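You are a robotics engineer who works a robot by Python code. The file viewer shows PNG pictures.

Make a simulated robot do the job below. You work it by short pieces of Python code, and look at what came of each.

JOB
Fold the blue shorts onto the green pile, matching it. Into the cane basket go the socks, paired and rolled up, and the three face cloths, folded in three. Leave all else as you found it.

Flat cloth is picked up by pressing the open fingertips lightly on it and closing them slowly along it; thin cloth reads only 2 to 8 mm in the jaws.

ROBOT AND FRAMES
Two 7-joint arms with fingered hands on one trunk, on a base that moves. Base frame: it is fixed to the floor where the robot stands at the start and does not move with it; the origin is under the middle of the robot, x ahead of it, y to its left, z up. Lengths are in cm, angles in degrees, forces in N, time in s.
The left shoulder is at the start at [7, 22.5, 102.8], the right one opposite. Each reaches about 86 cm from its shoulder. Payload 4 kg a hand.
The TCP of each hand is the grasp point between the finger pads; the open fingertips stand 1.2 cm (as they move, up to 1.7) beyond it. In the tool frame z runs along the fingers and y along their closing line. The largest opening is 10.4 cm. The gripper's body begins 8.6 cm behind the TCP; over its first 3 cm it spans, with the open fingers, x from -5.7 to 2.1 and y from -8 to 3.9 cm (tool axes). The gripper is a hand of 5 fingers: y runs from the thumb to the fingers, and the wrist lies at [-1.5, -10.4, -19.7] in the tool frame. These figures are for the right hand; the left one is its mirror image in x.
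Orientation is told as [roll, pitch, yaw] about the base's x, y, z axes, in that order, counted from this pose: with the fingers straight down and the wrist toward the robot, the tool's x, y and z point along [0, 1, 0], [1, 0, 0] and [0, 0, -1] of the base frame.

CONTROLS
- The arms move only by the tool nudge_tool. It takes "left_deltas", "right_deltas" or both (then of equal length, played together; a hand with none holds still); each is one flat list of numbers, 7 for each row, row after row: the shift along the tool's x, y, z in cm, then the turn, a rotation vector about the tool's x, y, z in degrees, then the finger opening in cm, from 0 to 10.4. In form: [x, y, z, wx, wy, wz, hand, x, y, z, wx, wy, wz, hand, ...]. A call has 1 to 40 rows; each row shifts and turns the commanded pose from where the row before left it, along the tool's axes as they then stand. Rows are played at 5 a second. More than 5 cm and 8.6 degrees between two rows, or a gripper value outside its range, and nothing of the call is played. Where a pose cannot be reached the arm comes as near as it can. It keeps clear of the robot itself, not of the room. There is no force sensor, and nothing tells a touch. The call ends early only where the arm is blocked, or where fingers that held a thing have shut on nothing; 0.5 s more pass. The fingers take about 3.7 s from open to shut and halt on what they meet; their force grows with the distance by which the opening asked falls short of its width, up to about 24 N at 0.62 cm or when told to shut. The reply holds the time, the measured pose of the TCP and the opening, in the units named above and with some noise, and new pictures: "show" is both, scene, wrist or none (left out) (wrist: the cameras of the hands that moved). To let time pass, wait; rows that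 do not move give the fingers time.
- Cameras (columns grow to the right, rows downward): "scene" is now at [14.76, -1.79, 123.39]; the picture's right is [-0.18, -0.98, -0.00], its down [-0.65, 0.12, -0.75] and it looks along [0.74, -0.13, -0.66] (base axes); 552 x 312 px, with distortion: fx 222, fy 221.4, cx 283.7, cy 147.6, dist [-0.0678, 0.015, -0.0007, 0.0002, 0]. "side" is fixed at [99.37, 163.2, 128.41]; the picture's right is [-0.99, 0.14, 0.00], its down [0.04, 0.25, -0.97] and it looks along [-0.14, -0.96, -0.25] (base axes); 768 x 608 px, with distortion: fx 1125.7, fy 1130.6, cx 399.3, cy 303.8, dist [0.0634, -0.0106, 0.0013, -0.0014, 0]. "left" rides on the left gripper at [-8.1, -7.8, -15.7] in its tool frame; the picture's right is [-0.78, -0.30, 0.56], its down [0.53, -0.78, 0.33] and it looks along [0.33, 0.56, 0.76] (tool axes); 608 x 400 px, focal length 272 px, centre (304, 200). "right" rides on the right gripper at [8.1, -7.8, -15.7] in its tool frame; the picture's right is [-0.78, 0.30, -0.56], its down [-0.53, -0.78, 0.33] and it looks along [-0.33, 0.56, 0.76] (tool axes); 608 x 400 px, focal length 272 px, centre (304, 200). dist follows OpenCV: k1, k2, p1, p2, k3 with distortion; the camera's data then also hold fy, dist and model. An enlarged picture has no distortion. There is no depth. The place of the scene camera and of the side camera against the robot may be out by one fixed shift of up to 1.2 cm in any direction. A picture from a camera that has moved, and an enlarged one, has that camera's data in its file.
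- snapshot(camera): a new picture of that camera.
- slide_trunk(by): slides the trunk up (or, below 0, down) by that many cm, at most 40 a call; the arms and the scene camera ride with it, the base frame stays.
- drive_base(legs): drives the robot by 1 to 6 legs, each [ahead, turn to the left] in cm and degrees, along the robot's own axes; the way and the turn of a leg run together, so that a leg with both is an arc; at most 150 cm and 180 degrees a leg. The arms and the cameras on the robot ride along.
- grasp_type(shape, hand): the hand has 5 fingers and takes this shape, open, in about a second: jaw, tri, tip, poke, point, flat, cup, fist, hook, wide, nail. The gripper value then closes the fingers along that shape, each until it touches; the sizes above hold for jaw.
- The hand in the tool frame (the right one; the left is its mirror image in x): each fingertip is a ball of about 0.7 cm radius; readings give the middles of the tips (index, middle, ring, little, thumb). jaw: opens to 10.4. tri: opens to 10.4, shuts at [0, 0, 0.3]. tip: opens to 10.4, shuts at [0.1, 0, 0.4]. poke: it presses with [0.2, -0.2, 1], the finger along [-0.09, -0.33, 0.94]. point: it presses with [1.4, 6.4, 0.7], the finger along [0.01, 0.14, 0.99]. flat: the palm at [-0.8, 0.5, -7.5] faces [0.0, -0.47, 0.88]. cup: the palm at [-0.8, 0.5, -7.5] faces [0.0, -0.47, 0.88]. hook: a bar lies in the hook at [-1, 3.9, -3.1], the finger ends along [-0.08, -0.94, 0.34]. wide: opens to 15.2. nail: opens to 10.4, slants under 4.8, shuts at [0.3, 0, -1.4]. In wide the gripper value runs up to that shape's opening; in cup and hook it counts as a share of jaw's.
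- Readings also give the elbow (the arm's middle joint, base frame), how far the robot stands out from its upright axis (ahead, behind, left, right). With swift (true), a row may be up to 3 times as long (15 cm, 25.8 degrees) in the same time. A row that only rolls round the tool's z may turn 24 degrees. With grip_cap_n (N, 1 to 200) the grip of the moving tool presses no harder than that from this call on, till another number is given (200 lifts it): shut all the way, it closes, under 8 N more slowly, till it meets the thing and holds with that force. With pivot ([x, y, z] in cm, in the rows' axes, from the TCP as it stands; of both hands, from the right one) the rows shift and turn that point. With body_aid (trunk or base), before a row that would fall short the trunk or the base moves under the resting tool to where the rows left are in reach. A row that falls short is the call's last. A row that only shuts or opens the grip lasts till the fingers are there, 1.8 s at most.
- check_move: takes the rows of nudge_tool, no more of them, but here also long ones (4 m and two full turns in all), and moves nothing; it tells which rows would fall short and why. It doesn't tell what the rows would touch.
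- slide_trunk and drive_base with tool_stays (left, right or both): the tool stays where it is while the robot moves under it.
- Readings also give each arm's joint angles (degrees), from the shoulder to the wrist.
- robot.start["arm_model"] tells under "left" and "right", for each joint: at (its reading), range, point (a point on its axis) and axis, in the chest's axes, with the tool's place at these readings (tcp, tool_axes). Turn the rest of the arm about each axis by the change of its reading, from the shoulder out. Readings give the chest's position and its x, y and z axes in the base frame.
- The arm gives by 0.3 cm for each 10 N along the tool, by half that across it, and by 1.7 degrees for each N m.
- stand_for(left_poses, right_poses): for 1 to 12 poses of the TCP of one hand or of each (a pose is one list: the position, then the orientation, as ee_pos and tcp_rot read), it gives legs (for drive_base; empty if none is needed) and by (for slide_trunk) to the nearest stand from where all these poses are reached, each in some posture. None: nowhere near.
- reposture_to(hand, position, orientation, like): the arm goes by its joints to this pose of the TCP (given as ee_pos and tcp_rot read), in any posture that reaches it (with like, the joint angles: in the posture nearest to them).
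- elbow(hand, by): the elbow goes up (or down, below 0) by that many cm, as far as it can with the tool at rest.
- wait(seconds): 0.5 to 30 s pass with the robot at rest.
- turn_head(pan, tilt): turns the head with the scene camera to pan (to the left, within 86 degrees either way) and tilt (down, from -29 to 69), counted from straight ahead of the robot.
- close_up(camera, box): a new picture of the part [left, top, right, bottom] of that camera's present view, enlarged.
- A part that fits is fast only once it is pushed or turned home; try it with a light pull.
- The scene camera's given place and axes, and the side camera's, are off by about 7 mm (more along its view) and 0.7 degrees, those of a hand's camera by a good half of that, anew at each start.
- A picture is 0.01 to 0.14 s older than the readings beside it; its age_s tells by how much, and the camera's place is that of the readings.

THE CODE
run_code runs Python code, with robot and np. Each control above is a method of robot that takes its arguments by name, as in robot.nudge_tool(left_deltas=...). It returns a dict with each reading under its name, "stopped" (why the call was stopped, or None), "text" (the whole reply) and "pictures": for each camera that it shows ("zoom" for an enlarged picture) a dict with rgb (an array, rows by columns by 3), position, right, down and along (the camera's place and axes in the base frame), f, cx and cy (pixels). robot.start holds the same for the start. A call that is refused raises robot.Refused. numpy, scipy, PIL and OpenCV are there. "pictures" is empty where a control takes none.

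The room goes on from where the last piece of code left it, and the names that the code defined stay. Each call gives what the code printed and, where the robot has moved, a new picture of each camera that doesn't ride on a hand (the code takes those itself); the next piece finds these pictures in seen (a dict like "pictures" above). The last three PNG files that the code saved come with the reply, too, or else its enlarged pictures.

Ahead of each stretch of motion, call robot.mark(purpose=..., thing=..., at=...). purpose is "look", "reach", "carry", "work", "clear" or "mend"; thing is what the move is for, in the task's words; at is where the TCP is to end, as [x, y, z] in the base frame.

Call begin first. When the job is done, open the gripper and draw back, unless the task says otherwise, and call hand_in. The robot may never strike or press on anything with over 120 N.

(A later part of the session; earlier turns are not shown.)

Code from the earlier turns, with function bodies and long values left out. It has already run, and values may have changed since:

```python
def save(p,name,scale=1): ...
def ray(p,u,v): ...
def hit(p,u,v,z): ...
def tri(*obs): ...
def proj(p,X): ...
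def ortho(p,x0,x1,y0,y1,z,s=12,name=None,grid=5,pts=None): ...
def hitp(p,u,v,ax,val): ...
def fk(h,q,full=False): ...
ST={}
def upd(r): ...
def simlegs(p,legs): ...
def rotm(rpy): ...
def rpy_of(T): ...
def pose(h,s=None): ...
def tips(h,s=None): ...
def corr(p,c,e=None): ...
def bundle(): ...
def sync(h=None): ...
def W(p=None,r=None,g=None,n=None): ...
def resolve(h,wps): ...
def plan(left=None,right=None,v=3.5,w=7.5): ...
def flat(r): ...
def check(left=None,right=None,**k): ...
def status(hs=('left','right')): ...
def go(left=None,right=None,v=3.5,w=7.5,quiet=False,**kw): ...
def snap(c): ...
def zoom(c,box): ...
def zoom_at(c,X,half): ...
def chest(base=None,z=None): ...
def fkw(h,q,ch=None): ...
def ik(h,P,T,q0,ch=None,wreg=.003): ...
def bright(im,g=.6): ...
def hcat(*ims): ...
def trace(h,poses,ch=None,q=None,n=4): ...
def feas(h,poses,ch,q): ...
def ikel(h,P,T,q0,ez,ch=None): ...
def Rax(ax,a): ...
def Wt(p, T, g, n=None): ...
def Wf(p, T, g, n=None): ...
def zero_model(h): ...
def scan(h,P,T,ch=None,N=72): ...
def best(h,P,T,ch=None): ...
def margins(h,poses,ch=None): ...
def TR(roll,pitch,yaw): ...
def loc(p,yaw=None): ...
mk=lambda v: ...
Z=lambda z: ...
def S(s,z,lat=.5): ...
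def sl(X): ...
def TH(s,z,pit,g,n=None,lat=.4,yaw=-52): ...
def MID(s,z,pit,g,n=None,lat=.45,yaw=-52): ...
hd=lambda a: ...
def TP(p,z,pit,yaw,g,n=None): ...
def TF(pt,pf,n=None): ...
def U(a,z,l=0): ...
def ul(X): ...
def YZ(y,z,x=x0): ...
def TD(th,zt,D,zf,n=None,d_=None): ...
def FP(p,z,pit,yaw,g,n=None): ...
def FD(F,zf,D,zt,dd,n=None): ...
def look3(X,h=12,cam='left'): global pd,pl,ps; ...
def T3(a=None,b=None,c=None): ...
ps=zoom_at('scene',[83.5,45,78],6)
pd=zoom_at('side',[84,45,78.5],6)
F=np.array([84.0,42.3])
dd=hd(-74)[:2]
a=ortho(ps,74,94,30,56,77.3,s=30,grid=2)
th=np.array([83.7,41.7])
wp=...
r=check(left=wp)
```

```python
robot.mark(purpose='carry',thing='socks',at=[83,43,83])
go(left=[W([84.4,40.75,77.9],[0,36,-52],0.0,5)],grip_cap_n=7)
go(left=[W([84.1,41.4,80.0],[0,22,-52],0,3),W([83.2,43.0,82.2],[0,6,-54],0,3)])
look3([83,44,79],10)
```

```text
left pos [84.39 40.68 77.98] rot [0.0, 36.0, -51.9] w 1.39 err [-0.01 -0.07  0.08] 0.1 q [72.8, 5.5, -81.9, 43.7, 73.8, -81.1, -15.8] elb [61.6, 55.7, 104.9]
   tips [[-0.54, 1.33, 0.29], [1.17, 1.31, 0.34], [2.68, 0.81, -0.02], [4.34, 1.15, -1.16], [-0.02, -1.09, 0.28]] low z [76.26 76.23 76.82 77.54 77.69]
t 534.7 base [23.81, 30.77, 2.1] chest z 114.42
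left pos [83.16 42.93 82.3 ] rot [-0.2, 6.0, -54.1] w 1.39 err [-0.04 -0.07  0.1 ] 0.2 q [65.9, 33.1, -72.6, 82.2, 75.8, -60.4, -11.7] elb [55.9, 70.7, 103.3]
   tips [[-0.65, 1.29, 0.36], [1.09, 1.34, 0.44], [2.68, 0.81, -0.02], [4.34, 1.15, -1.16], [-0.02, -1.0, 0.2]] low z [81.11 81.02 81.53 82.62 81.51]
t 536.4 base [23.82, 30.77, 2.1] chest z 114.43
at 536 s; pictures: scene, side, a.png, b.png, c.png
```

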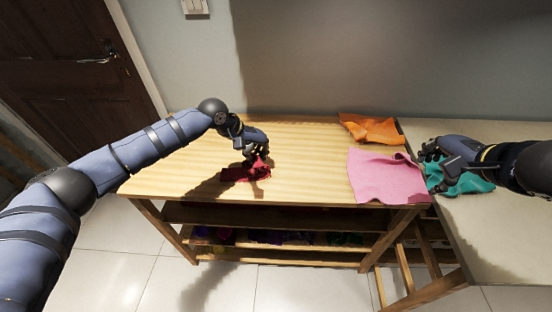

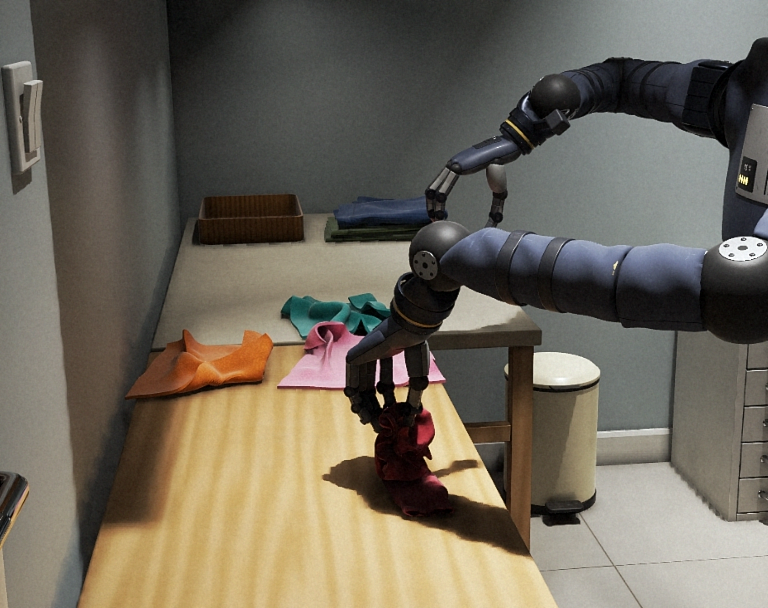

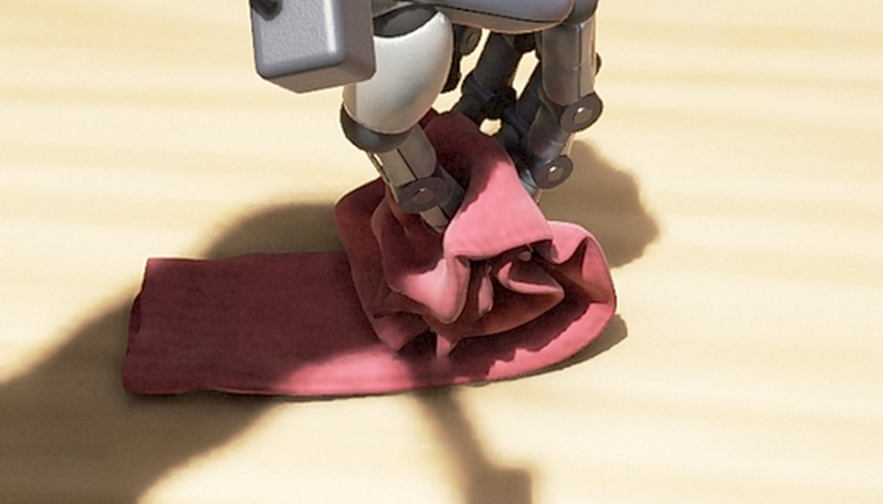

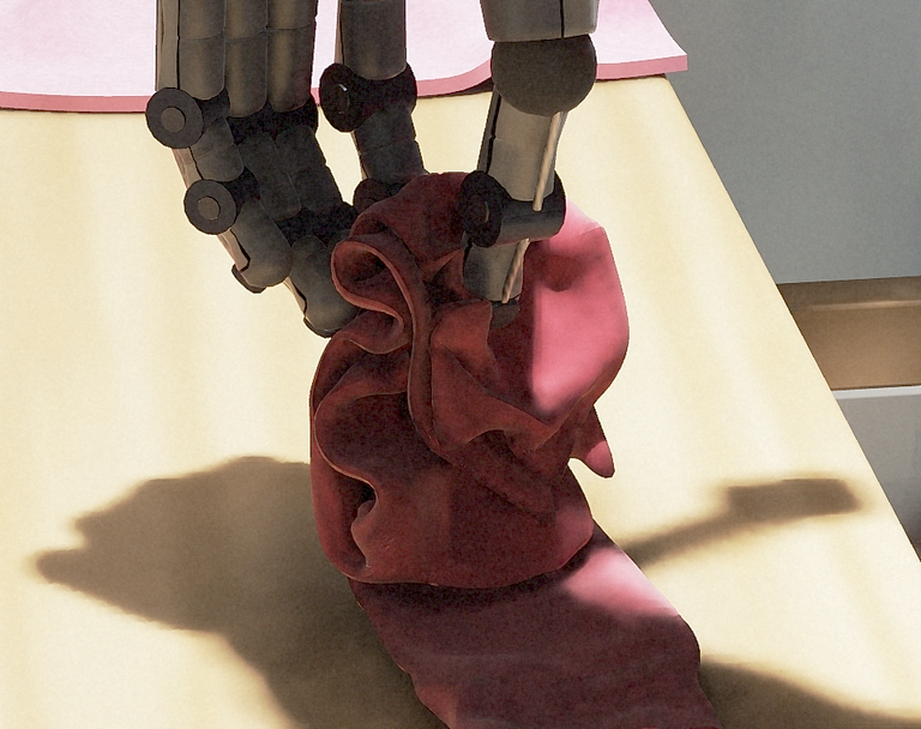

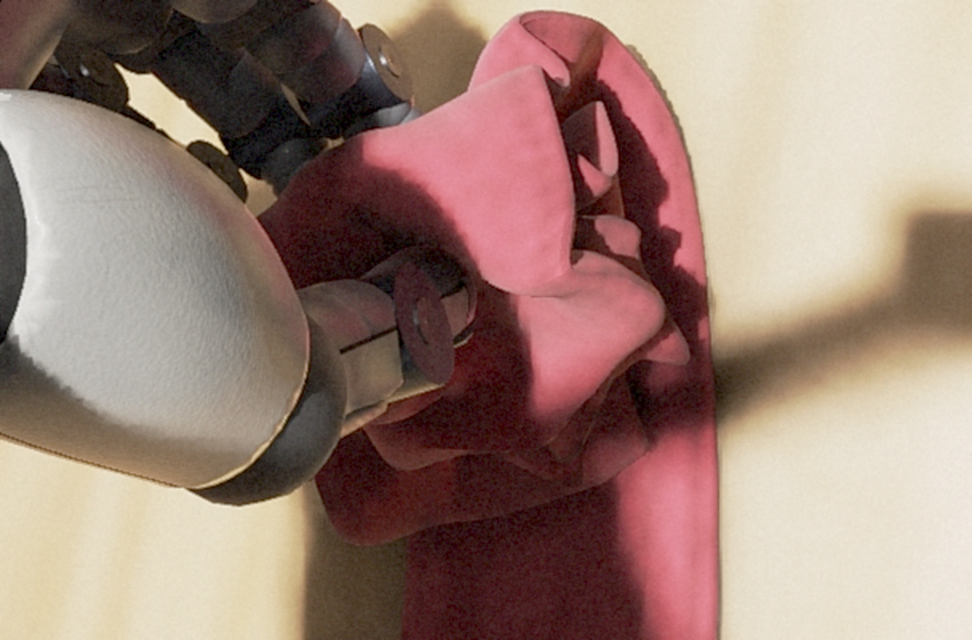

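```python
B=(40,-66,-33);ch=chest(B,114.5)
poses=[([96,-102,98],[0,10,0]),([98,-102,90],[0,20,0]),([103,-102,85.5],[0,20,0]),([105.5,-102,82.5],[0,8,0]),([103.5,-102,81.5],[0,-18,0]),([101.5,-102,79.5],[0,-35,0])]
for p,r in poses: print(p,r,best('left',np.array(p,float),r,ch))
def tolocal(p,B): 
    v=Rax('z',-B[2])@(np.array(p,float)-[B[0],B[1],0]);return v
print(tolocal([95,-102,101],B))
from scipy.optimize import least_squares
b0=ST['robot x, y, heading']
def f(x): 
    e=simlegs(b0,[[0,x[0]],[x[1],0],[x[2],x[3]]])-np.array(B);m=simlegs(b0,[[0,x[0]],[x[1],0]])
    return np.r_[e,m[0]-20.5,]
s=least_squares(f,[-95,60,42,62]);print(s.x,simlegs(b0,[[0,s.x[0]],[s.x[1],0]]))
for t in np.linspace(0,1,5): print(simlegs(b0,[[0,s.x[0]],[s.x[1],0],[s.x[2]*t,s.x[3]*t]]).round(1))
L=tolocal([95,-102,101],B)
trace('left',[([81,45,90],[0,5,-50]),([82,43,97],[0,5,-25]),(loc(L),[0,8,35])])
trace('right',[(loc([52,-22,100]),[0,-12,2])])
```

```text
[96, -102, 98] [0, 10, 0] (25, array([ 94.,   2., -88.,  48.,  65., -89.,  78.]), array([ 85., -70., 117.]))
[98, -102, 90] [0, 20, 0] (21, array([ 88.,  -2., -91.,  31.,  74., -81.,  67.]), array([ 84., -71., 113.]))
[103, -102, 85.5] [0, 20, 0] (-99, None, None)
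[105.5, -102, 82.5] [0, 8, 0] (-99, None, None)
[103.5, -102, 81.5] [0, -18, 0] (21, array([ 71.,  -2., -89.,  40.,  19., -72.,  94.]), array([ 82., -71., 104.]))
[101.5, -102, 79.5] [0, -35, 0] (17, array([ 62.,  -6., -90.,  40.,  -6., -77., 106.]), array([ 79., -71.,  99.]))
[ 65.7338865   -0.23699352 101.        ]
[-95.36022555  58.37776368  45.19946253  60.26022555] [ 20.5        -27.51328141 -93.26022555]
[ 20.5 -27.5 -93.3]
[ 21.3 -38.7 -78.2]
[ 25.1 -49.4 -63.1]
[ 31.4 -58.7 -48.1]
[ 40. -66. -33.]
left [81, 45, 90] q [ 71.  40. -69.  94.  77. -67.  -2.] err 0.0 elb [ 55.  74. 106.] wr [ 77.  53. 111.]
left [82, 43, 97] q [ 79.  36. -69.  98.  66. -78.  32.] err 0.0 elb [ 57.  72. 110.] wr [ 75.  48. 118.]
left [np.float64(89.51842353193433), np.float64(32.94189903507947), np.float64(101.0)] q [  90.    1.  -73.   58.   51. -102.   82.] err 0.0 elb [ 63.  53. 115.] wr [ 82.  30. 122.]
right [np.float64(76.59123806803437), np.float64(10.690248189610486), 100] q [102.  63. -98. 130.  49. -72.  75.] err 0.0 elb [ 49. -19. 118.] wr [ 62.   9. 117.]
at 536 s; pictures: none, as the robot has not moved
```

```python
for B,yw in [((40,-68,-45),0),((40,-68,-45),-12),((40,-68,-52),-10)]:
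    ch=chest(B,114.5);print(B,yw)
    poses=[([96,-100.5,98],[0,10,yw]),([98,-100.5,90],[0,18,yw]),([103,-100.5,85.5],[0,15,yw]),([105.5,-100.5,82.5],[0,5,yw]),([103.5,-100.5,81.5],[0,-18,yw]),([101.5,-100.5,79.5],[0,-35,yw])]
    for p,r in poses: print(p,r,best('left',np.array(p,float),r,ch))
```

```text
(40, -68, -45) 0
[96, -100.5, 98] [0, 10, 0] (32, array([ 109.,   26., -111.,   75.,   82.,  -83.,   93.]), array([ 91., -68., 124.]))
[98, -100.5, 90] [0, 18, 0] (38, array([  98.,   27., -109.,   66.,   84.,  -77.,   86.]), array([ 92., -69., 118.]))
[103, -100.5, 85.5] [0, 15, 0] (42, array([  90.,   26., -105.,   56.,   76.,  -73.,   80.]), array([ 92., -69., 114.]))
[105.5, -100.5, 82.5] [0, 5, 0] (44, array([ 83.,  26., -99.,  57.,  58., -71.,  85.]), array([ 91., -69., 110.]))
[103.5, -100.5, 81.5] [0, -18, 0] (36, array([  81.,   24., -108.,   70.,   33.,  -79.,  110.]), array([ 91., -71., 109.]))
[101.5, -100.5, 79.5] [0, -35, 0] (33, array([ 36.,  11., -48.,  68., -40., -82.,  89.]), array([ 79., -68.,  89.]))
(40, -68, -45) -12
[96, -100.5, 98] [0, 10, -12] (35, array([ 107.,   30., -107.,   78.,   79.,  -80.,   82.]), array([ 91., -67., 122.]))
[98, -100.5, 90] [0, 18, -12] (40, array([  96.,   29., -104.,   68.,   80.,  -75.,   74.]), array([ 92., -68., 117.]))
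[103, -100.5, 85.5] [0, 15, -12] (45, array([  88.,   29., -100.,   58.,   74.,  -70.,   68.]), array([ 92., -68., 113.]))
[105.5, -100.5, 82.5] [0, 5, -12] (49, array([ 80.,  30., -94.,  60.,  56., -66.,  74.]), array([ 92., -67., 109.]))
[103.5, -100.5, 81.5] [0, -18, -12] (43, array([ 75.,  31., -99.,  76.,  23., -72., 101.]), array([ 92., -66., 107.]))
[101.5, -100.5, 79.5] [0, -35, -12] (41, array([ 35.,  19., -51.,  77., -34., -74.,  87.]), array([ 81., -64.,  89.]))
(40, -68, -52) -10
[96, -100.5, 98] [0, 10, -10] (32, array([ 113.,   39., -115.,   85.,   81.,  -80.,   87.]), array([ 93., -67., 124.]))
[98, -100.5, 90] [0, 18, -10] (38, array([  96.,   41., -104.,   76.,   78.,  -77.,   79.]), array([ 94., -68., 117.]))
[103, -100.5, 85.5] [0, 15, -10] (43, array([  88.,   41., -100.,   67.,   71.,  -72.,   74.]), array([ 94., -68., 113.]))
[105.5, -100.5, 82.5] [0, 5, -10] (48, array([ 83.,  41., -99.,  69.,  57., -67.,  81.]), array([ 94., -68., 111.]))
[103.5, -100.5, 81.5] [0, -18, -10] (39, array([  77.,   40., -102.,   83.,   25.,  -76.,  106.]), array([ 93., -68., 108.]))
[101.5, -100.5, 79.5] [0, -35, -10] (39, array([ 26.,  22., -40.,  83., -38., -76.,  84.]), array([ 80., -65.,  87.]))
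at 536 s; pictures: none, as the robot has not moved
```

```python
robot.mark(purpose='carry',thing='socks',at=[83,46,94])
go(left=[W([82.3,46,87],[0,5,-52],0,3),W([82.3,46.5,94],[0,6,-45],0,4)])
look3([82,47,87],12)
```

```text
left pos [82.34 46.49 94.13] rot [-0.1, 6.2, -44.8] w 1.35 err [ 0.04 -0.01  0.13] 0.3 q [75.6, 40.0, -68.3, 91.6, 78.3, -71.6, 1.6] elb [55.2, 74.0, 108.6]
   tips [[-0.65, 1.29, 0.36], [1.09, 1.34, 0.44], [2.68, 0.81, -0.02], [4.34, 1.15, -1.16], [-0.02, -1.0, 0.2]] low z [92.93 92.85 93.36 94.45 93.34]
t 538.3 base [23.81, 30.77, 2.1] chest z 114.47
at 539 s; pictures: scene, side, a.png, b.png, c.png
```

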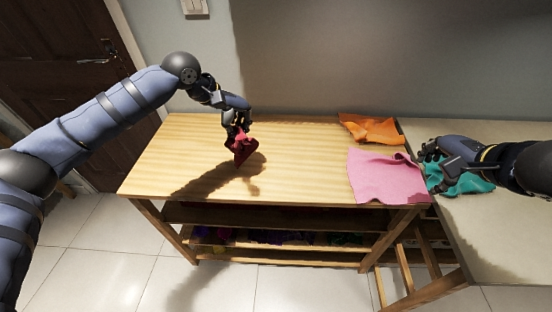

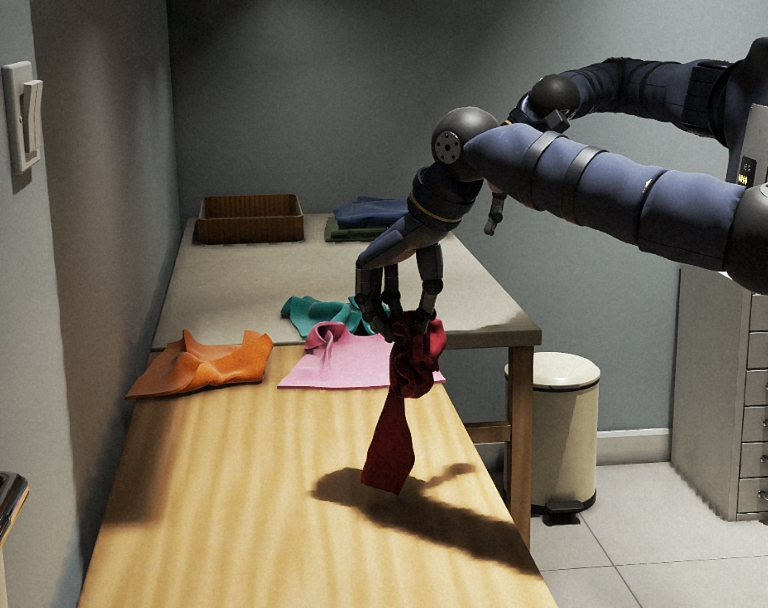

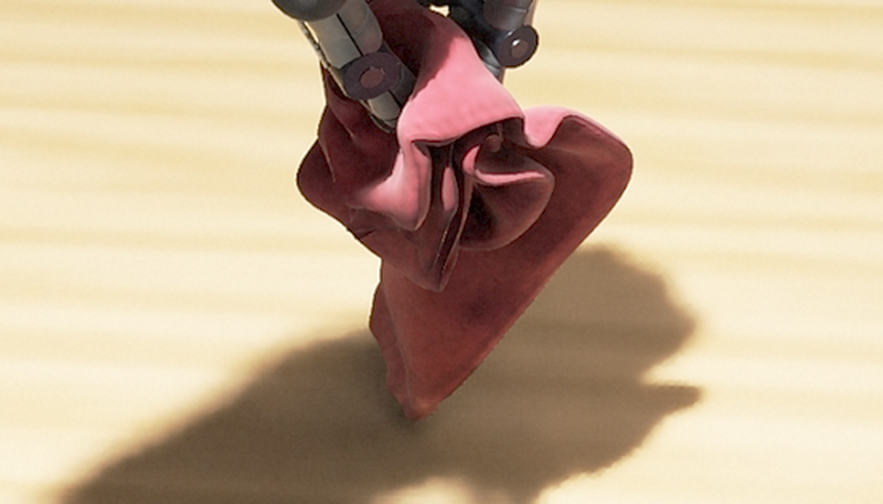

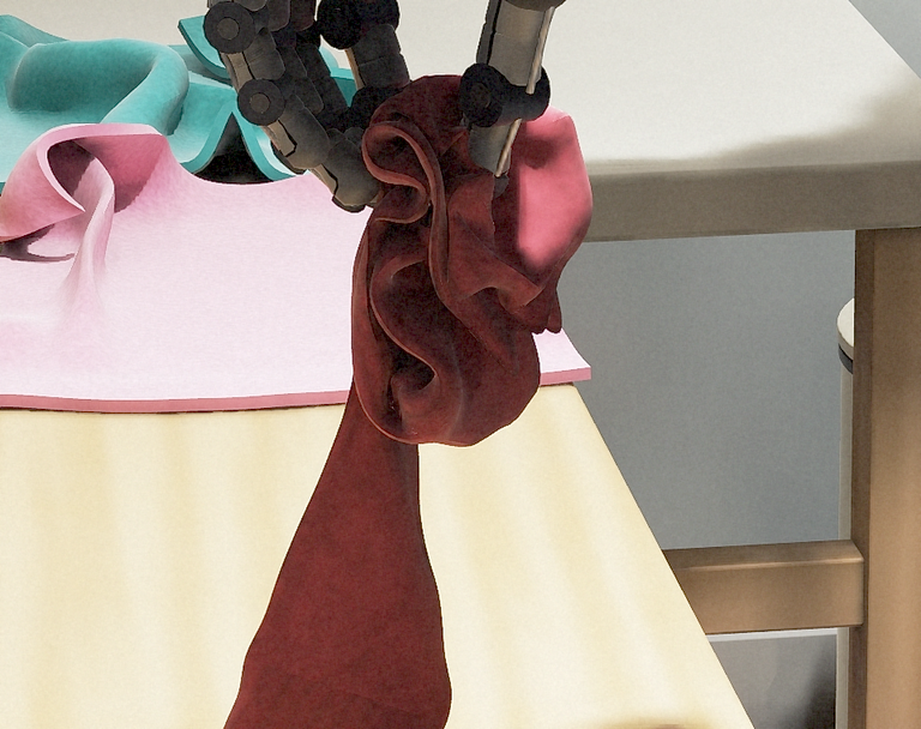

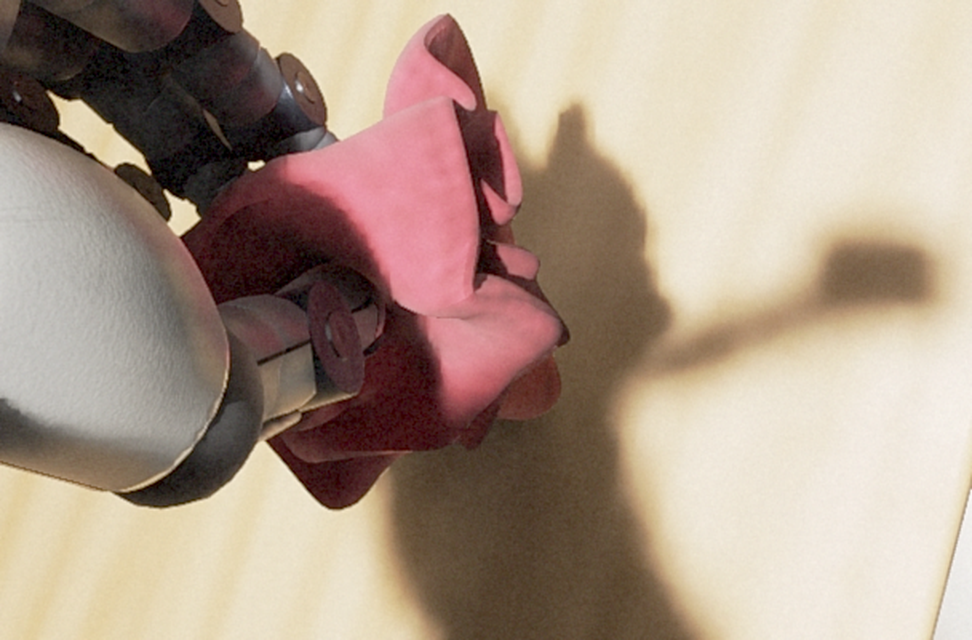

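```python
pd=zoom_at('side',[83,47,84],14);ps=zoom_at('scene',[83,47,82],10)
save(bright(ps['rgb'],.5),'a.png',1.6);save(bright(pd['rgb'],.45),'b.png',1.2)
```

```text
at 540 s; pictures: a.png, b.png
```

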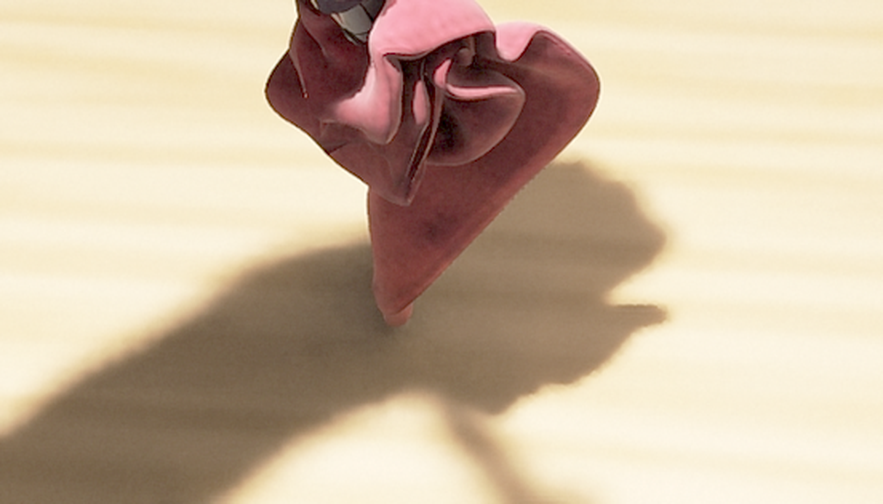

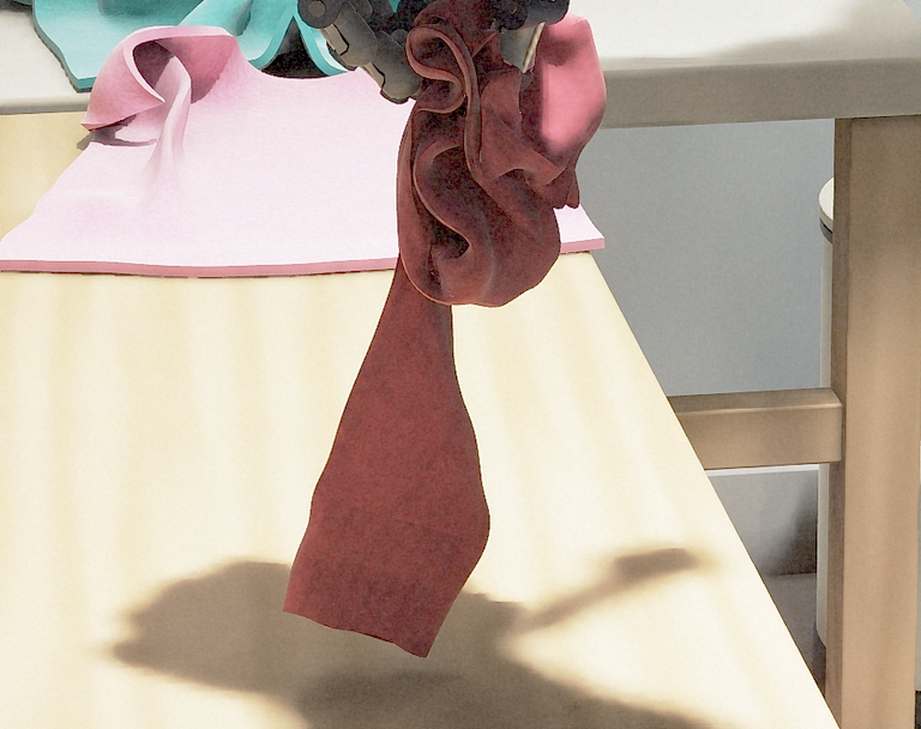

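```python
print(T3((398,322),(427,657)))
B=(40,-68,-43)
Lp=tolocal([93,-98,103],B);print(Lp)
hdg=ST['robot x, y, heading'][2]
wl=[W(loc(Lp),[0,6,hdg+38],0)];wr=[W(loc([50,-17,101]),[0,-12,hdg+5],6)]
trace('left',[(wl[0]['p'],wl[0]['r'])],n=10);trace('right',[(wr[0]['p'],wr[0]['r'])])
r=check(left=wl,right=wr)
b0=ST['robot x, y, heading']
def f(x): 
    e=simlegs(b0,[[0,x[0]],[x[1],0],[x[2],x[3]]])-np.array(B);m=simlegs(b0,[[0,x[0]],[x[1],0]])
    return np.r_[e,m[0]-21.0,]
s=least_squares(f,[-95,60,42,62]);print(s.x,simlegs(b0,[[0,s.x[0]],[s.x[1],0]]))
for t in np.linspace(0,1,5): print(simlegs(b0,[[0,s.x[0]],[s.x[1],0],[s.x[2]*t,s.x[3]*t]]).round(1))
```

```text
(array([84.67, 49.98, 76.02]), [0.13, 0.13])
[ 59.22169699  14.20530203 103.        ]
left [np.float64(82.47138837770596), np.float64(47.1358642790396), np.float64(103.0)] q [  88.   28.  -71.   92.   56. -112.   91.] err 0.0 elb [ 60.  68. 114.] wr [ 75.  43. 124.]
right [np.float64(74.39936273694427), np.float64(15.613602741090654), 101] q [105.  57. -98. 133.  51. -74.  79.] err 0.47 elb [ 52. -17. 119.] wr [ 60.  12. 118.]
12 rows: every row is in reach
left fingertips at the last pose, as now bent (base frame): [[83.9, 47.4, 102.6], [82.8, 48.7, 102.6], [81.5, 49.7, 103.1], [80.7, 51.2, 104.2], [81.8, 46.4, 103.1]]
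right fingertips at the last pose, as now bent (base frame): [[77.9, 16.7, 101.4], [78.1, 15.0, 101.4], [78.2, 13.3, 101.8], [78.4, 11.8, 103.0], [70.7, 15.2, 100.0]]
[-95.21679679  51.68144866  52.50610528  50.11679679] [ 21.         -20.8350001  -93.11679679]
[ 21.  -20.8 -93.1]
[ 21.7 -33.9 -80.6]
[ 25.3 -46.5 -68.1]
[ 31.5 -58.1 -55.5]
[ 40. -68. -43.]
at 540 s; pictures: scene, side
```

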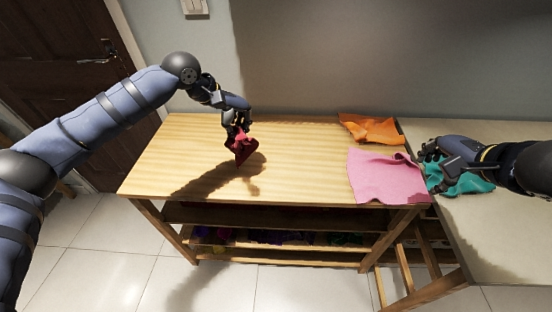

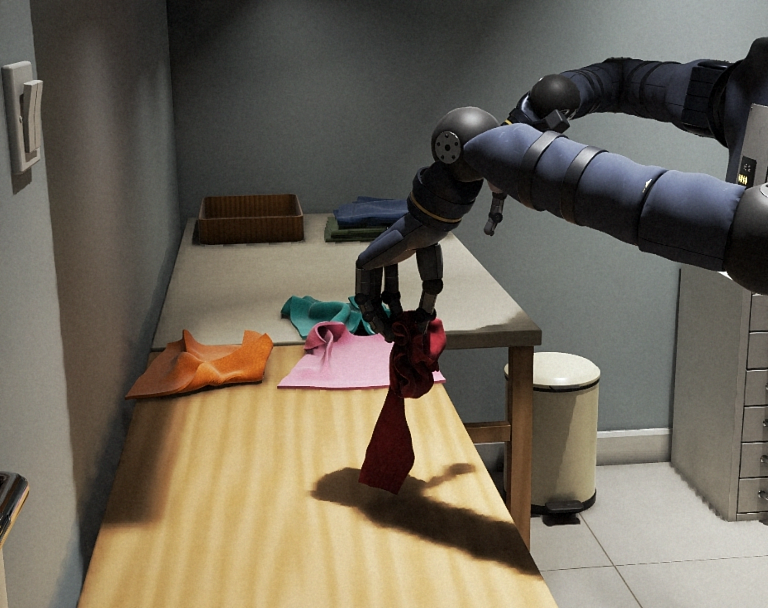

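```python
robot.mark(purpose='carry',thing='socks',at=[93,-98,104])
wl=[W(loc([60,14,104]),[0,0,hdg+15],0)];wr=[W(loc([53,-19,100]),[0,-14,hdg+3],6)]
go(left=wl,right=wr)
r=upd(robot.drive_base(legs=[[0,-95.2],[51.7,0],[52.5,50.1]]));sync()
print(r['text'][:300]);status()
```

```text
left pos [ 83.35  46.94 104.09] rot [0.1, 0.3, 17.3] w 1.35 err [ 0.09 -0.02  0.09] 0.4 q [88.2, 33.1, -70.9, 98.8, 54.5, -99.4, 72.0] elb [58.2, 70.8, 114.2]
   tips [[-0.65, 1.29, 0.36], [1.09, 1.34, 0.44], [2.68, 0.81, -0.02], [4.34, 1.15, -1.16], [0.13, -0.91, 0.09]] low z [103.02 102.94 103.41 104.55 103.3 ]
right pos [ 77.46  13.77 100.08] rot [-0.2, -13.8, 4.9] w 5.87 err [-0.01  0.05  0.08] 0.4 q [99.5, 58.1, -95.9, 128.8, 46.3, -71.8, 76.3] elb [51.5, -17.9, 117.4]
   tips [[0.59, 3.67, 0.44], [-1.07, 3.67, 0.4], [-2.79, 3.73, 0.03], [-4.3, 3.92, -1.24], [-0.1, -3.79, 0.31]] low z [ 99.83  99.87 100.25 101.53  98.18]
t 542.1 base [23.82, 30.77, 2.1] chest z 114.4
STOPPED stopped in leg 3: the robot was blocked (the scanner: something stands in the base's way); the commanded pose is now the measured one
time_s: 560.6
left_ee_pos: [83.38, -103.0, 104.05]
left_tcp_rot: [0.1, 0.3, -33.8]
left_grip_width: 1.35
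left_shape: jaw
left_fingertips: [[-0.65, 1.29, 0.36], [1.09, 1.34, 0.44], [2.68, 0.81, -0.02], [4.34, 1.15, -1.16], [0.0, -1.02, 0.09]]
left_joint angles: [88.1, 33.1, -70.8, 98.9, 54.5, -99.3, 
left pos [  83.38 -103.    104.05] rot [0.1, 0.3, -33.8] w 1.35 err [0. 0. 0.] 0.0 q [88.1, 33.1, -70.8, 98.9, 54.5, -99.3, 71.7] elb [86.0, -68.4, 114.1]
   tips [[-0.65, 1.29, 0.36], [1.09, 1.34, 0.44], [2.68, 0.81, -0.02], [4.34, 1.15, -1.16], [0.0, -1.02, 0.09]] low z [102.98 102.9  103.37 104.51 103.27]
right pos [  53.85 -119.35  100.05] rot [0.0, -14.0, -45.9] w 5.87 err [0. 0. 0.] 0.0 q [99.2, 58.3, -95.7, 129.0, 45.9, -71.7, 76.4] elb [12.8, -119.1, 117.3]
   tips [[0.59, 3.67, 0.44], [-1.07, 3.67, 0.4], [-2.79, 3.73, 0.03], [-4.3, 3.92, -1.24], [-0.1, -3.79, 0.31]] low z [ 99.81  99.85 100.22 101.5   98.13]
t 560.6 base [33.42, -66.98, -49.1] chest z 114.41
at 561 s; pictures: scene, side
```

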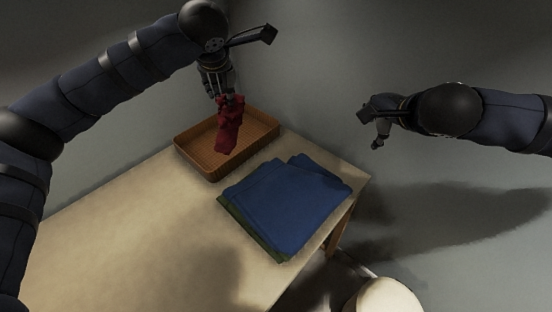

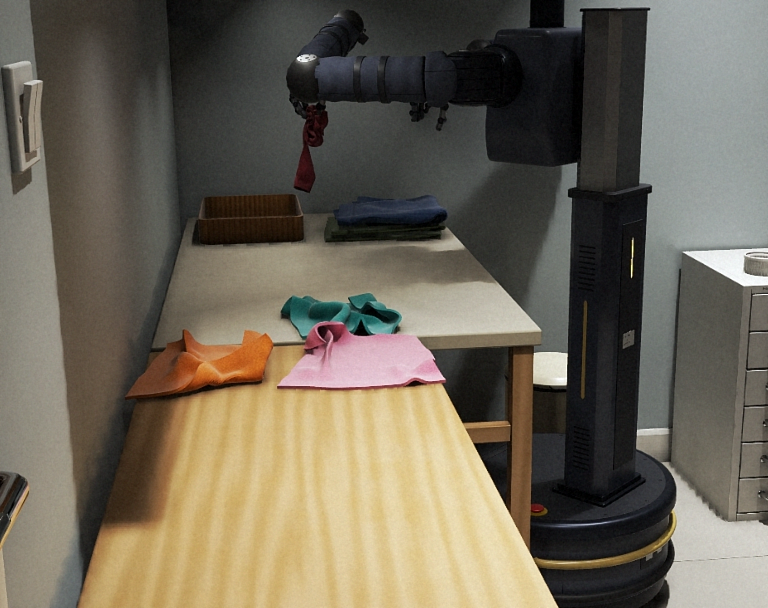

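```python
ps=zoom_at('scene',[98,-106,79],26)
pl=snap('left');pr=snap('right')
save(bright(ps['rgb']),'a.png',1.6);save(bright(pl['rgb']),'b.png',1.4)
a=ortho(ps,80,116,-128,-86,82.3,s=18,grid=2);save(bright(a),'c.png')
for yw in (-5,-15):
    poses=[([94,-99,100],[0,5,yw]),([98,-100.5,93],[0,10,yw]),([103,-100.5,86],[0,10,yw]),([105,-100.5,82.5],[0,3,yw]),([103,-100.5,81.5],[0,-18,yw]),([101,-100.5,79.5],[0,-35,yw])]
    for p,r in poses: print(p,r,best('left',np.array(p,float),r))
```

```text
[94, -99, 100] [0, 5, -5] (34, array([ 112.,   35., -113.,   77.,   77.,  -81.,   85.]), array([ 85., -66., 124.]))
[98, -100.5, 93] [0, 10, -5] (39, array([ 100.,   33., -108.,   63.,   77.,  -75.,   77.]), array([ 86., -68., 119.]))
[103, -100.5, 86] [0, 10, -5] (46, array([ 87.,  31., -99.,  48.,  70., -69.,  68.]), array([ 85., -70., 112.]))
[105, -100.5, 82.5] [0, 3, -5] (45, array([ 70.,  29., -69.,  47.,  39., -69.,  67.]), array([ 84., -69., 105.]))
[103, -100.5, 81.5] [0, -18, -5] (46, array([  78.,   32., -101.,   64.,   29.,  -69.,  100.]), array([ 85., -69., 108.]))
[101, -100.5, 79.5] [0, -35, -5] (43, array([ 38.,  20., -46.,  66., -33., -72.,  89.]), array([ 76., -67.,  91.]))
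[94, -99, 100] [0, 5, -15] (37, array([ 109.,   39., -108.,   79.,   75.,  -78.,   76.]), array([ 86., -64., 123.]))
[98, -100.5, 93] [0, 10, -15] (43, array([  98.,   36., -104.,   64.,   75.,  -72.,   67.]), array([ 86., -67., 118.]))
[103, -100.5, 86] [0, 10, -15] (48, array([ 85.,  33., -93.,  50.,  68., -66.,  57.]), array([ 86., -69., 112.]))
[105, -100.5, 82.5] [0, 3, -15] (48, array([ 64.,  30., -58.,  50.,  35., -67.,  54.]), array([ 84., -68., 103.]))
[103, -100.5, 81.5] [0, -18, -15] (53, array([ 71.,  37., -90.,  69.,  21., -62.,  91.]), array([ 86., -65., 105.]))
[101, -100.5, 79.5] [0, -35, -15] (50, array([ 37.,  27., -49.,  72., -28., -64.,  87.]), array([ 78., -63.,  91.]))
at 561 s; pictures: a.png, b.png, c.png
```

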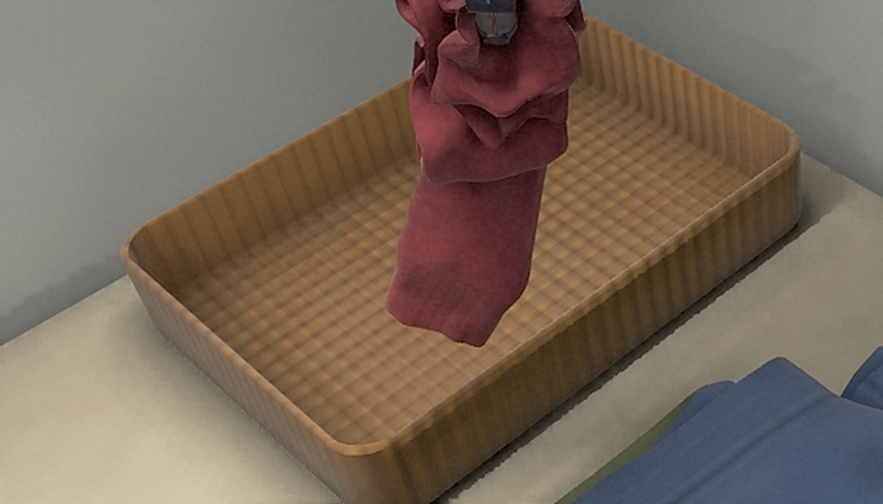

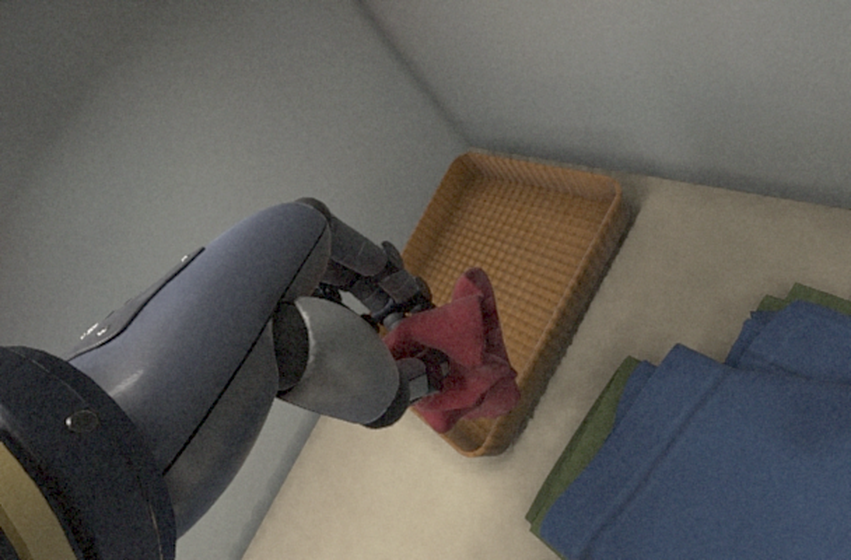

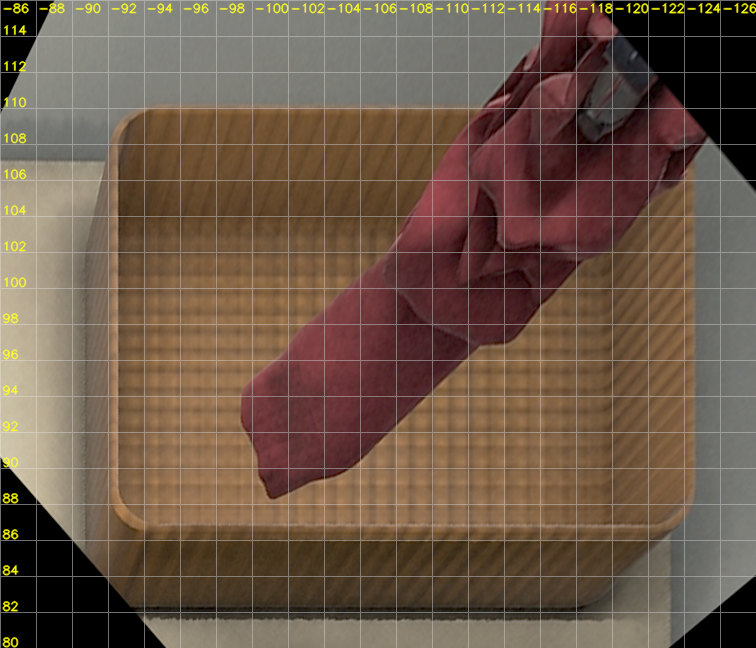

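```python
import inspect
status(['left','right']) if True else None
look3([95,-103,88],22,cam='left')
```

```text
left pos [  83.38 -103.    104.05] rot [0.1, 0.3, -33.8] w 1.35 err [0. 0. 0.] 0.0 q [88.1, 33.1, -70.8, 98.9, 54.5, -99.3, 71.7] elb [86.0, -68.4, 114.1]
   tips [[-0.65, 1.29, 0.36], [1.09, 1.34, 0.44], [2.68, 0.81, -0.02], [4.34, 1.15, -1.16], [0.0, -1.02, 0.09]] low z [102.98 102.9  103.37 104.51 103.27]
right pos [  53.85 -119.35  100.05] rot [0.0, -14.0, -45.9] w 5.87 err [0. 0. 0.] 0.0 q [99.2, 58.3, -95.7, 129.0, 45.9, -71.7, 76.4] elb [12.8, -119.1, 117.3]
   tips [[0.59, 3.67, 0.44], [-1.07, 3.67, 0.4], [-2.79, 3.73, 0.03], [-4.3, 3.92, -1.24], [-0.1, -3.79, 0.31]] low z [ 99.81  99.85 100.22 101.5   98.13]
t 560.6 base [33.42, -66.98, -49.1] chest z 114.41
at 561 s; pictures: a.png, b.png, c.png
```

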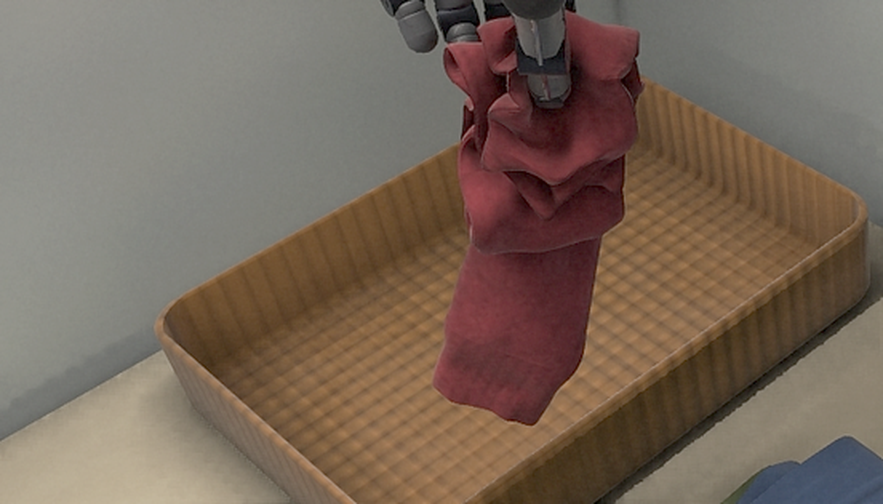

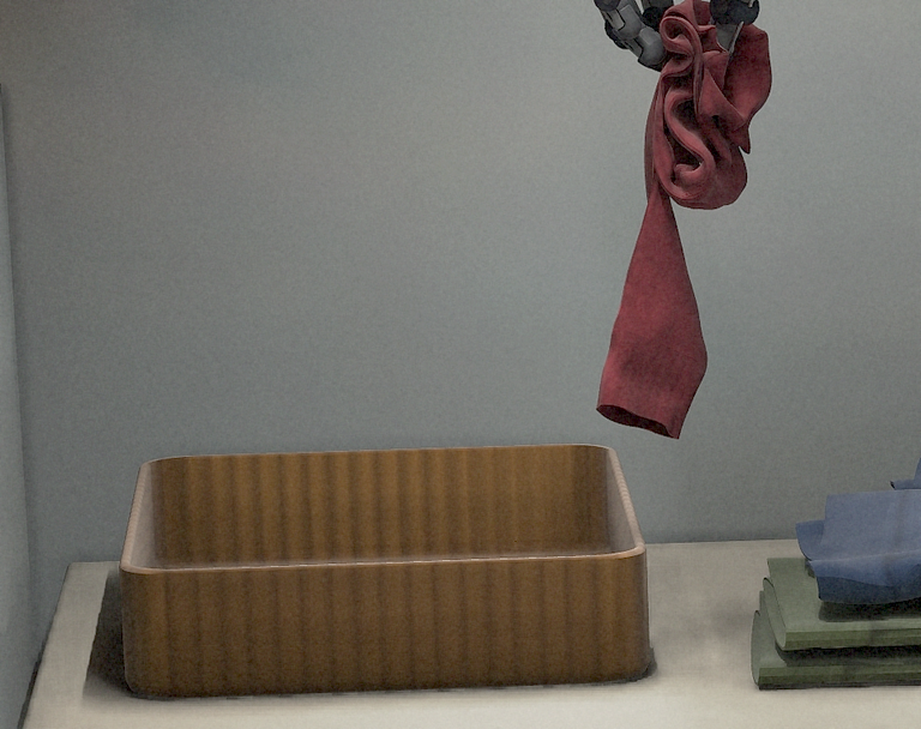

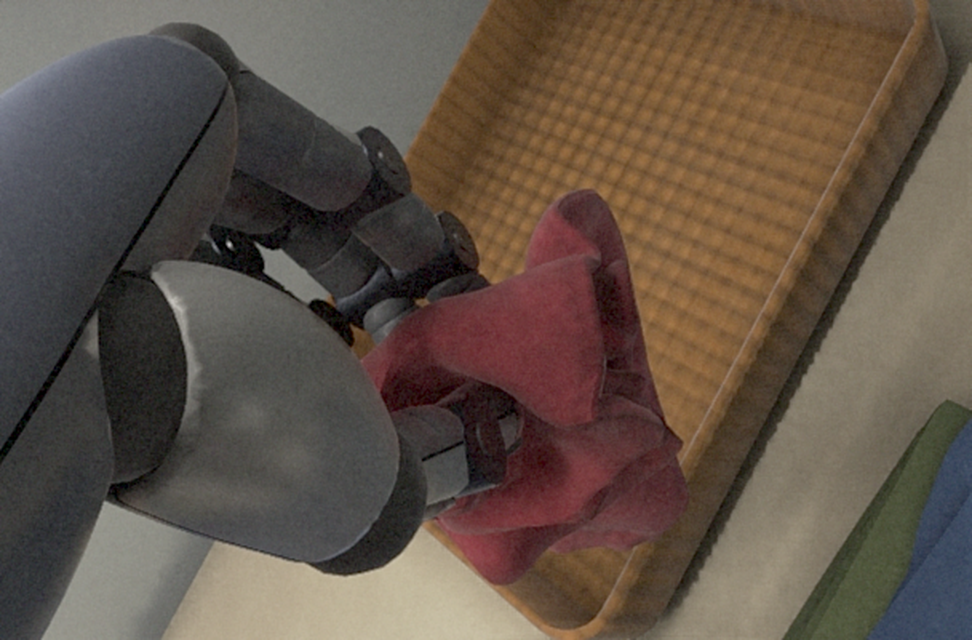

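```python
robot.mark(purpose='carry',thing='socks',at=[104,-102,80])
L=[W([93,-100,102],[0,3,-15],0),W([97,-101,96],[0,8,-8],0),W([99,-101.3,92],[0,10,-6],0)]
check(left=L,v=2.5,w=6)
go(left=L,v=2.2,w=6)
look3([98,-101,83],18,cam='left')
```

```text
10 rows: every row is in reach
left fingertips at the last pose, as now bent (base frame): [[100.1, -102.0, 91.4], [100.3, -100.3, 91.4], [100.1, -98.7, 91.9], [100.7, -97.1, 93.1], [98.0, -101.2, 92.1]]
left pos [  99.02 -101.27   92.02] rot [-0.1, 10.0, -6.2] w 1.32 err [0.02 0.03 0.02] 0.2 q [79.5, 31.7, -72.0, 65.8, 50.7, -89.7, 72.9] elb [85.5, -68.9, 109.7]
   tips [[-0.65, 1.29, 0.36], [1.09, 1.34, 0.44], [2.68, 0.81, -0.02], [4.27, 0.93, -1.18], [0.05, -0.94, 0.18]] low z [90.74 90.65 91.19 92.31 91.31]
t 563.9 base [33.42, -66.98, -49.1] chest z 114.36
at 564 s; pictures: scene, side, a.png, b.png, c.png
```

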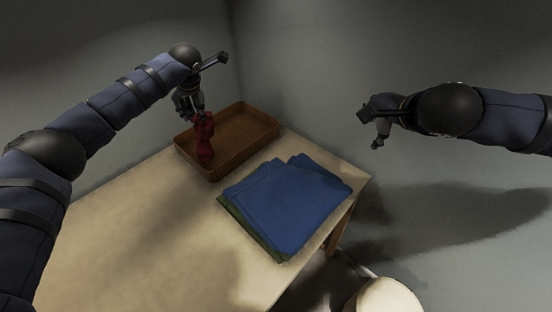

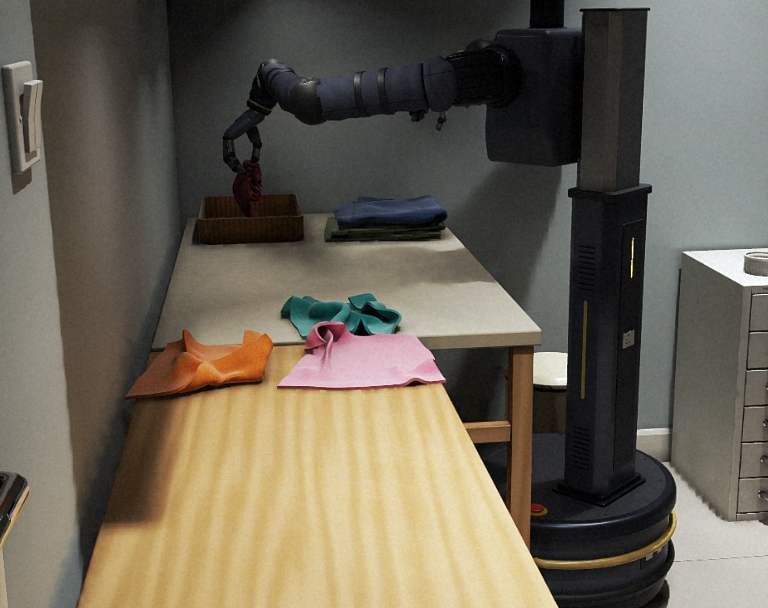

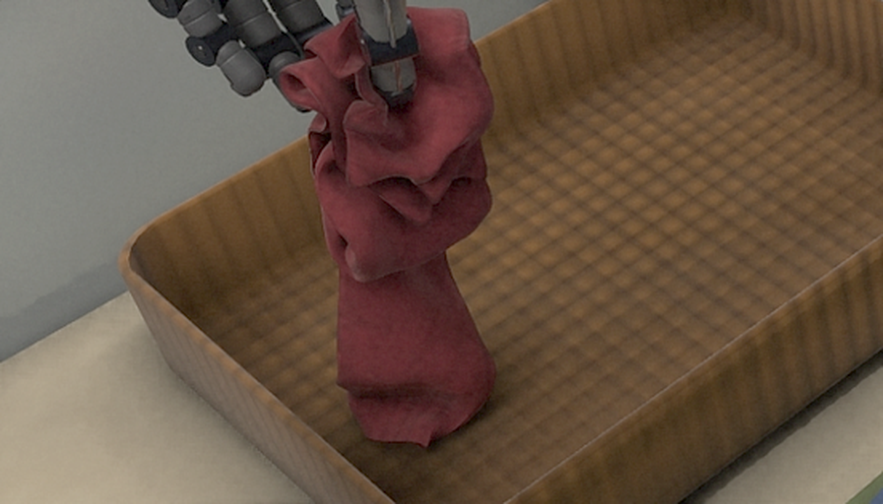

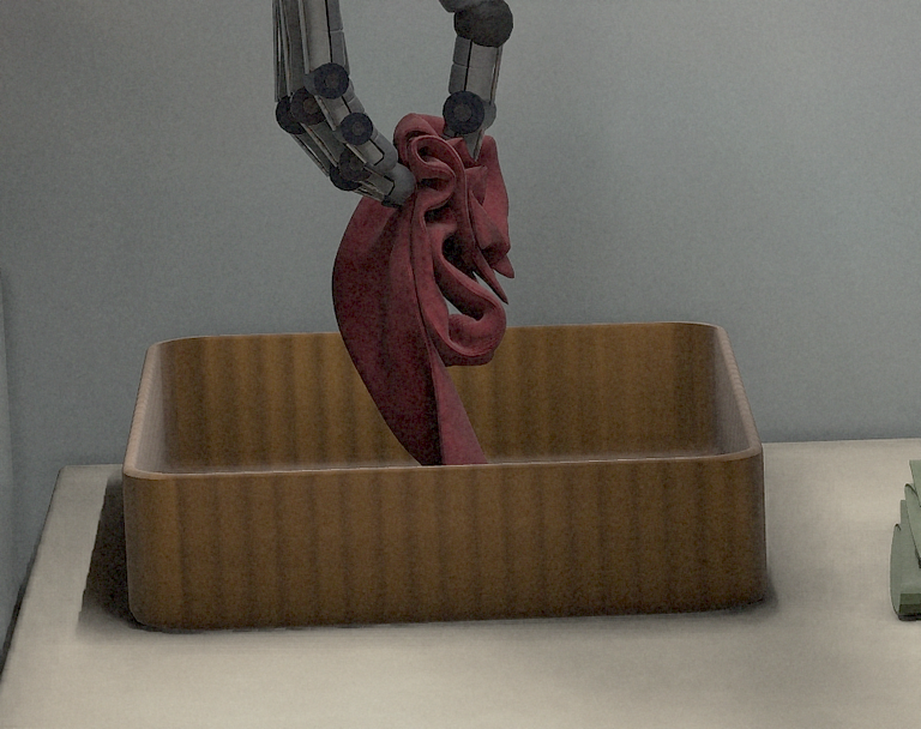

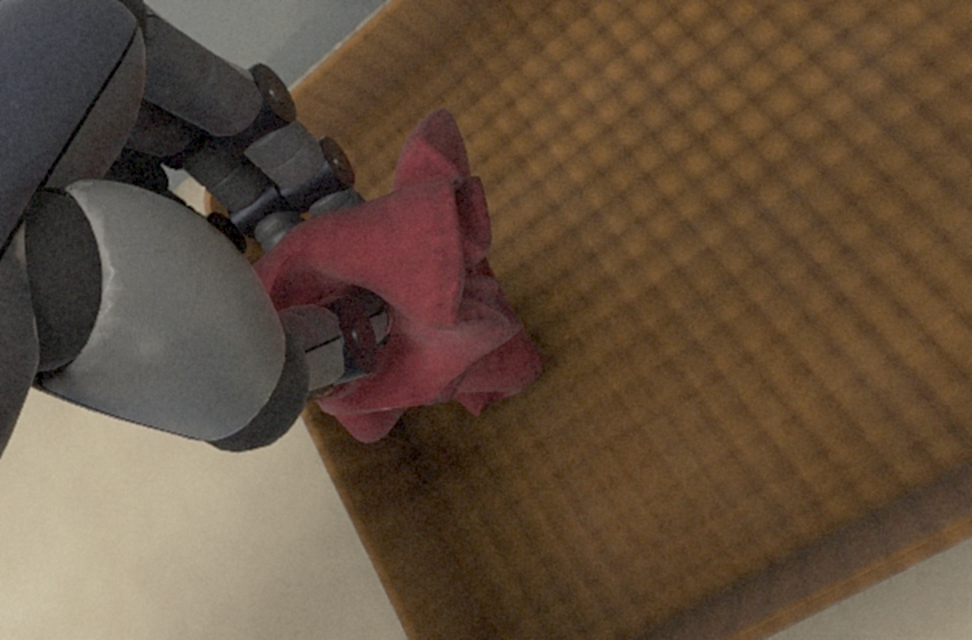

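```python
for uv in [(430,445),(372,440),(340,385),(495,385),(460,430),(350,410)]:
    print(uv,hit(ps,uv[0]/1.6,uv[1]/1.6,76.8).round(1),hit(ps,uv[0]/1.6,uv[1]/1.6,78).round(1))
z=zoom_at('scene',[97,-101,79],8);save(bright(z['rgb'],1.6),'a.png',1.6)
```

```text
(430, 445) [ 96.3 -96.8  76.8] [ 95.1 -96.4  78. ]
(372, 440) [ 98.3 -95.4  76.8] [ 97.1 -95.   78. ]
(340, 385) [101.9 -96.3  76.8] [100.6 -95.9  78. ]
(495, 385) [  97.  -100.5   76.8] [  95.9 -100.    78. ]
(460, 430) [ 96.  -98.1  76.8] [ 94.9 -97.6  78. ]
(350, 410) [100.3 -95.7  76.8] [ 99.1 -95.4  78. ]
at 564 s; pictures: a.png
```

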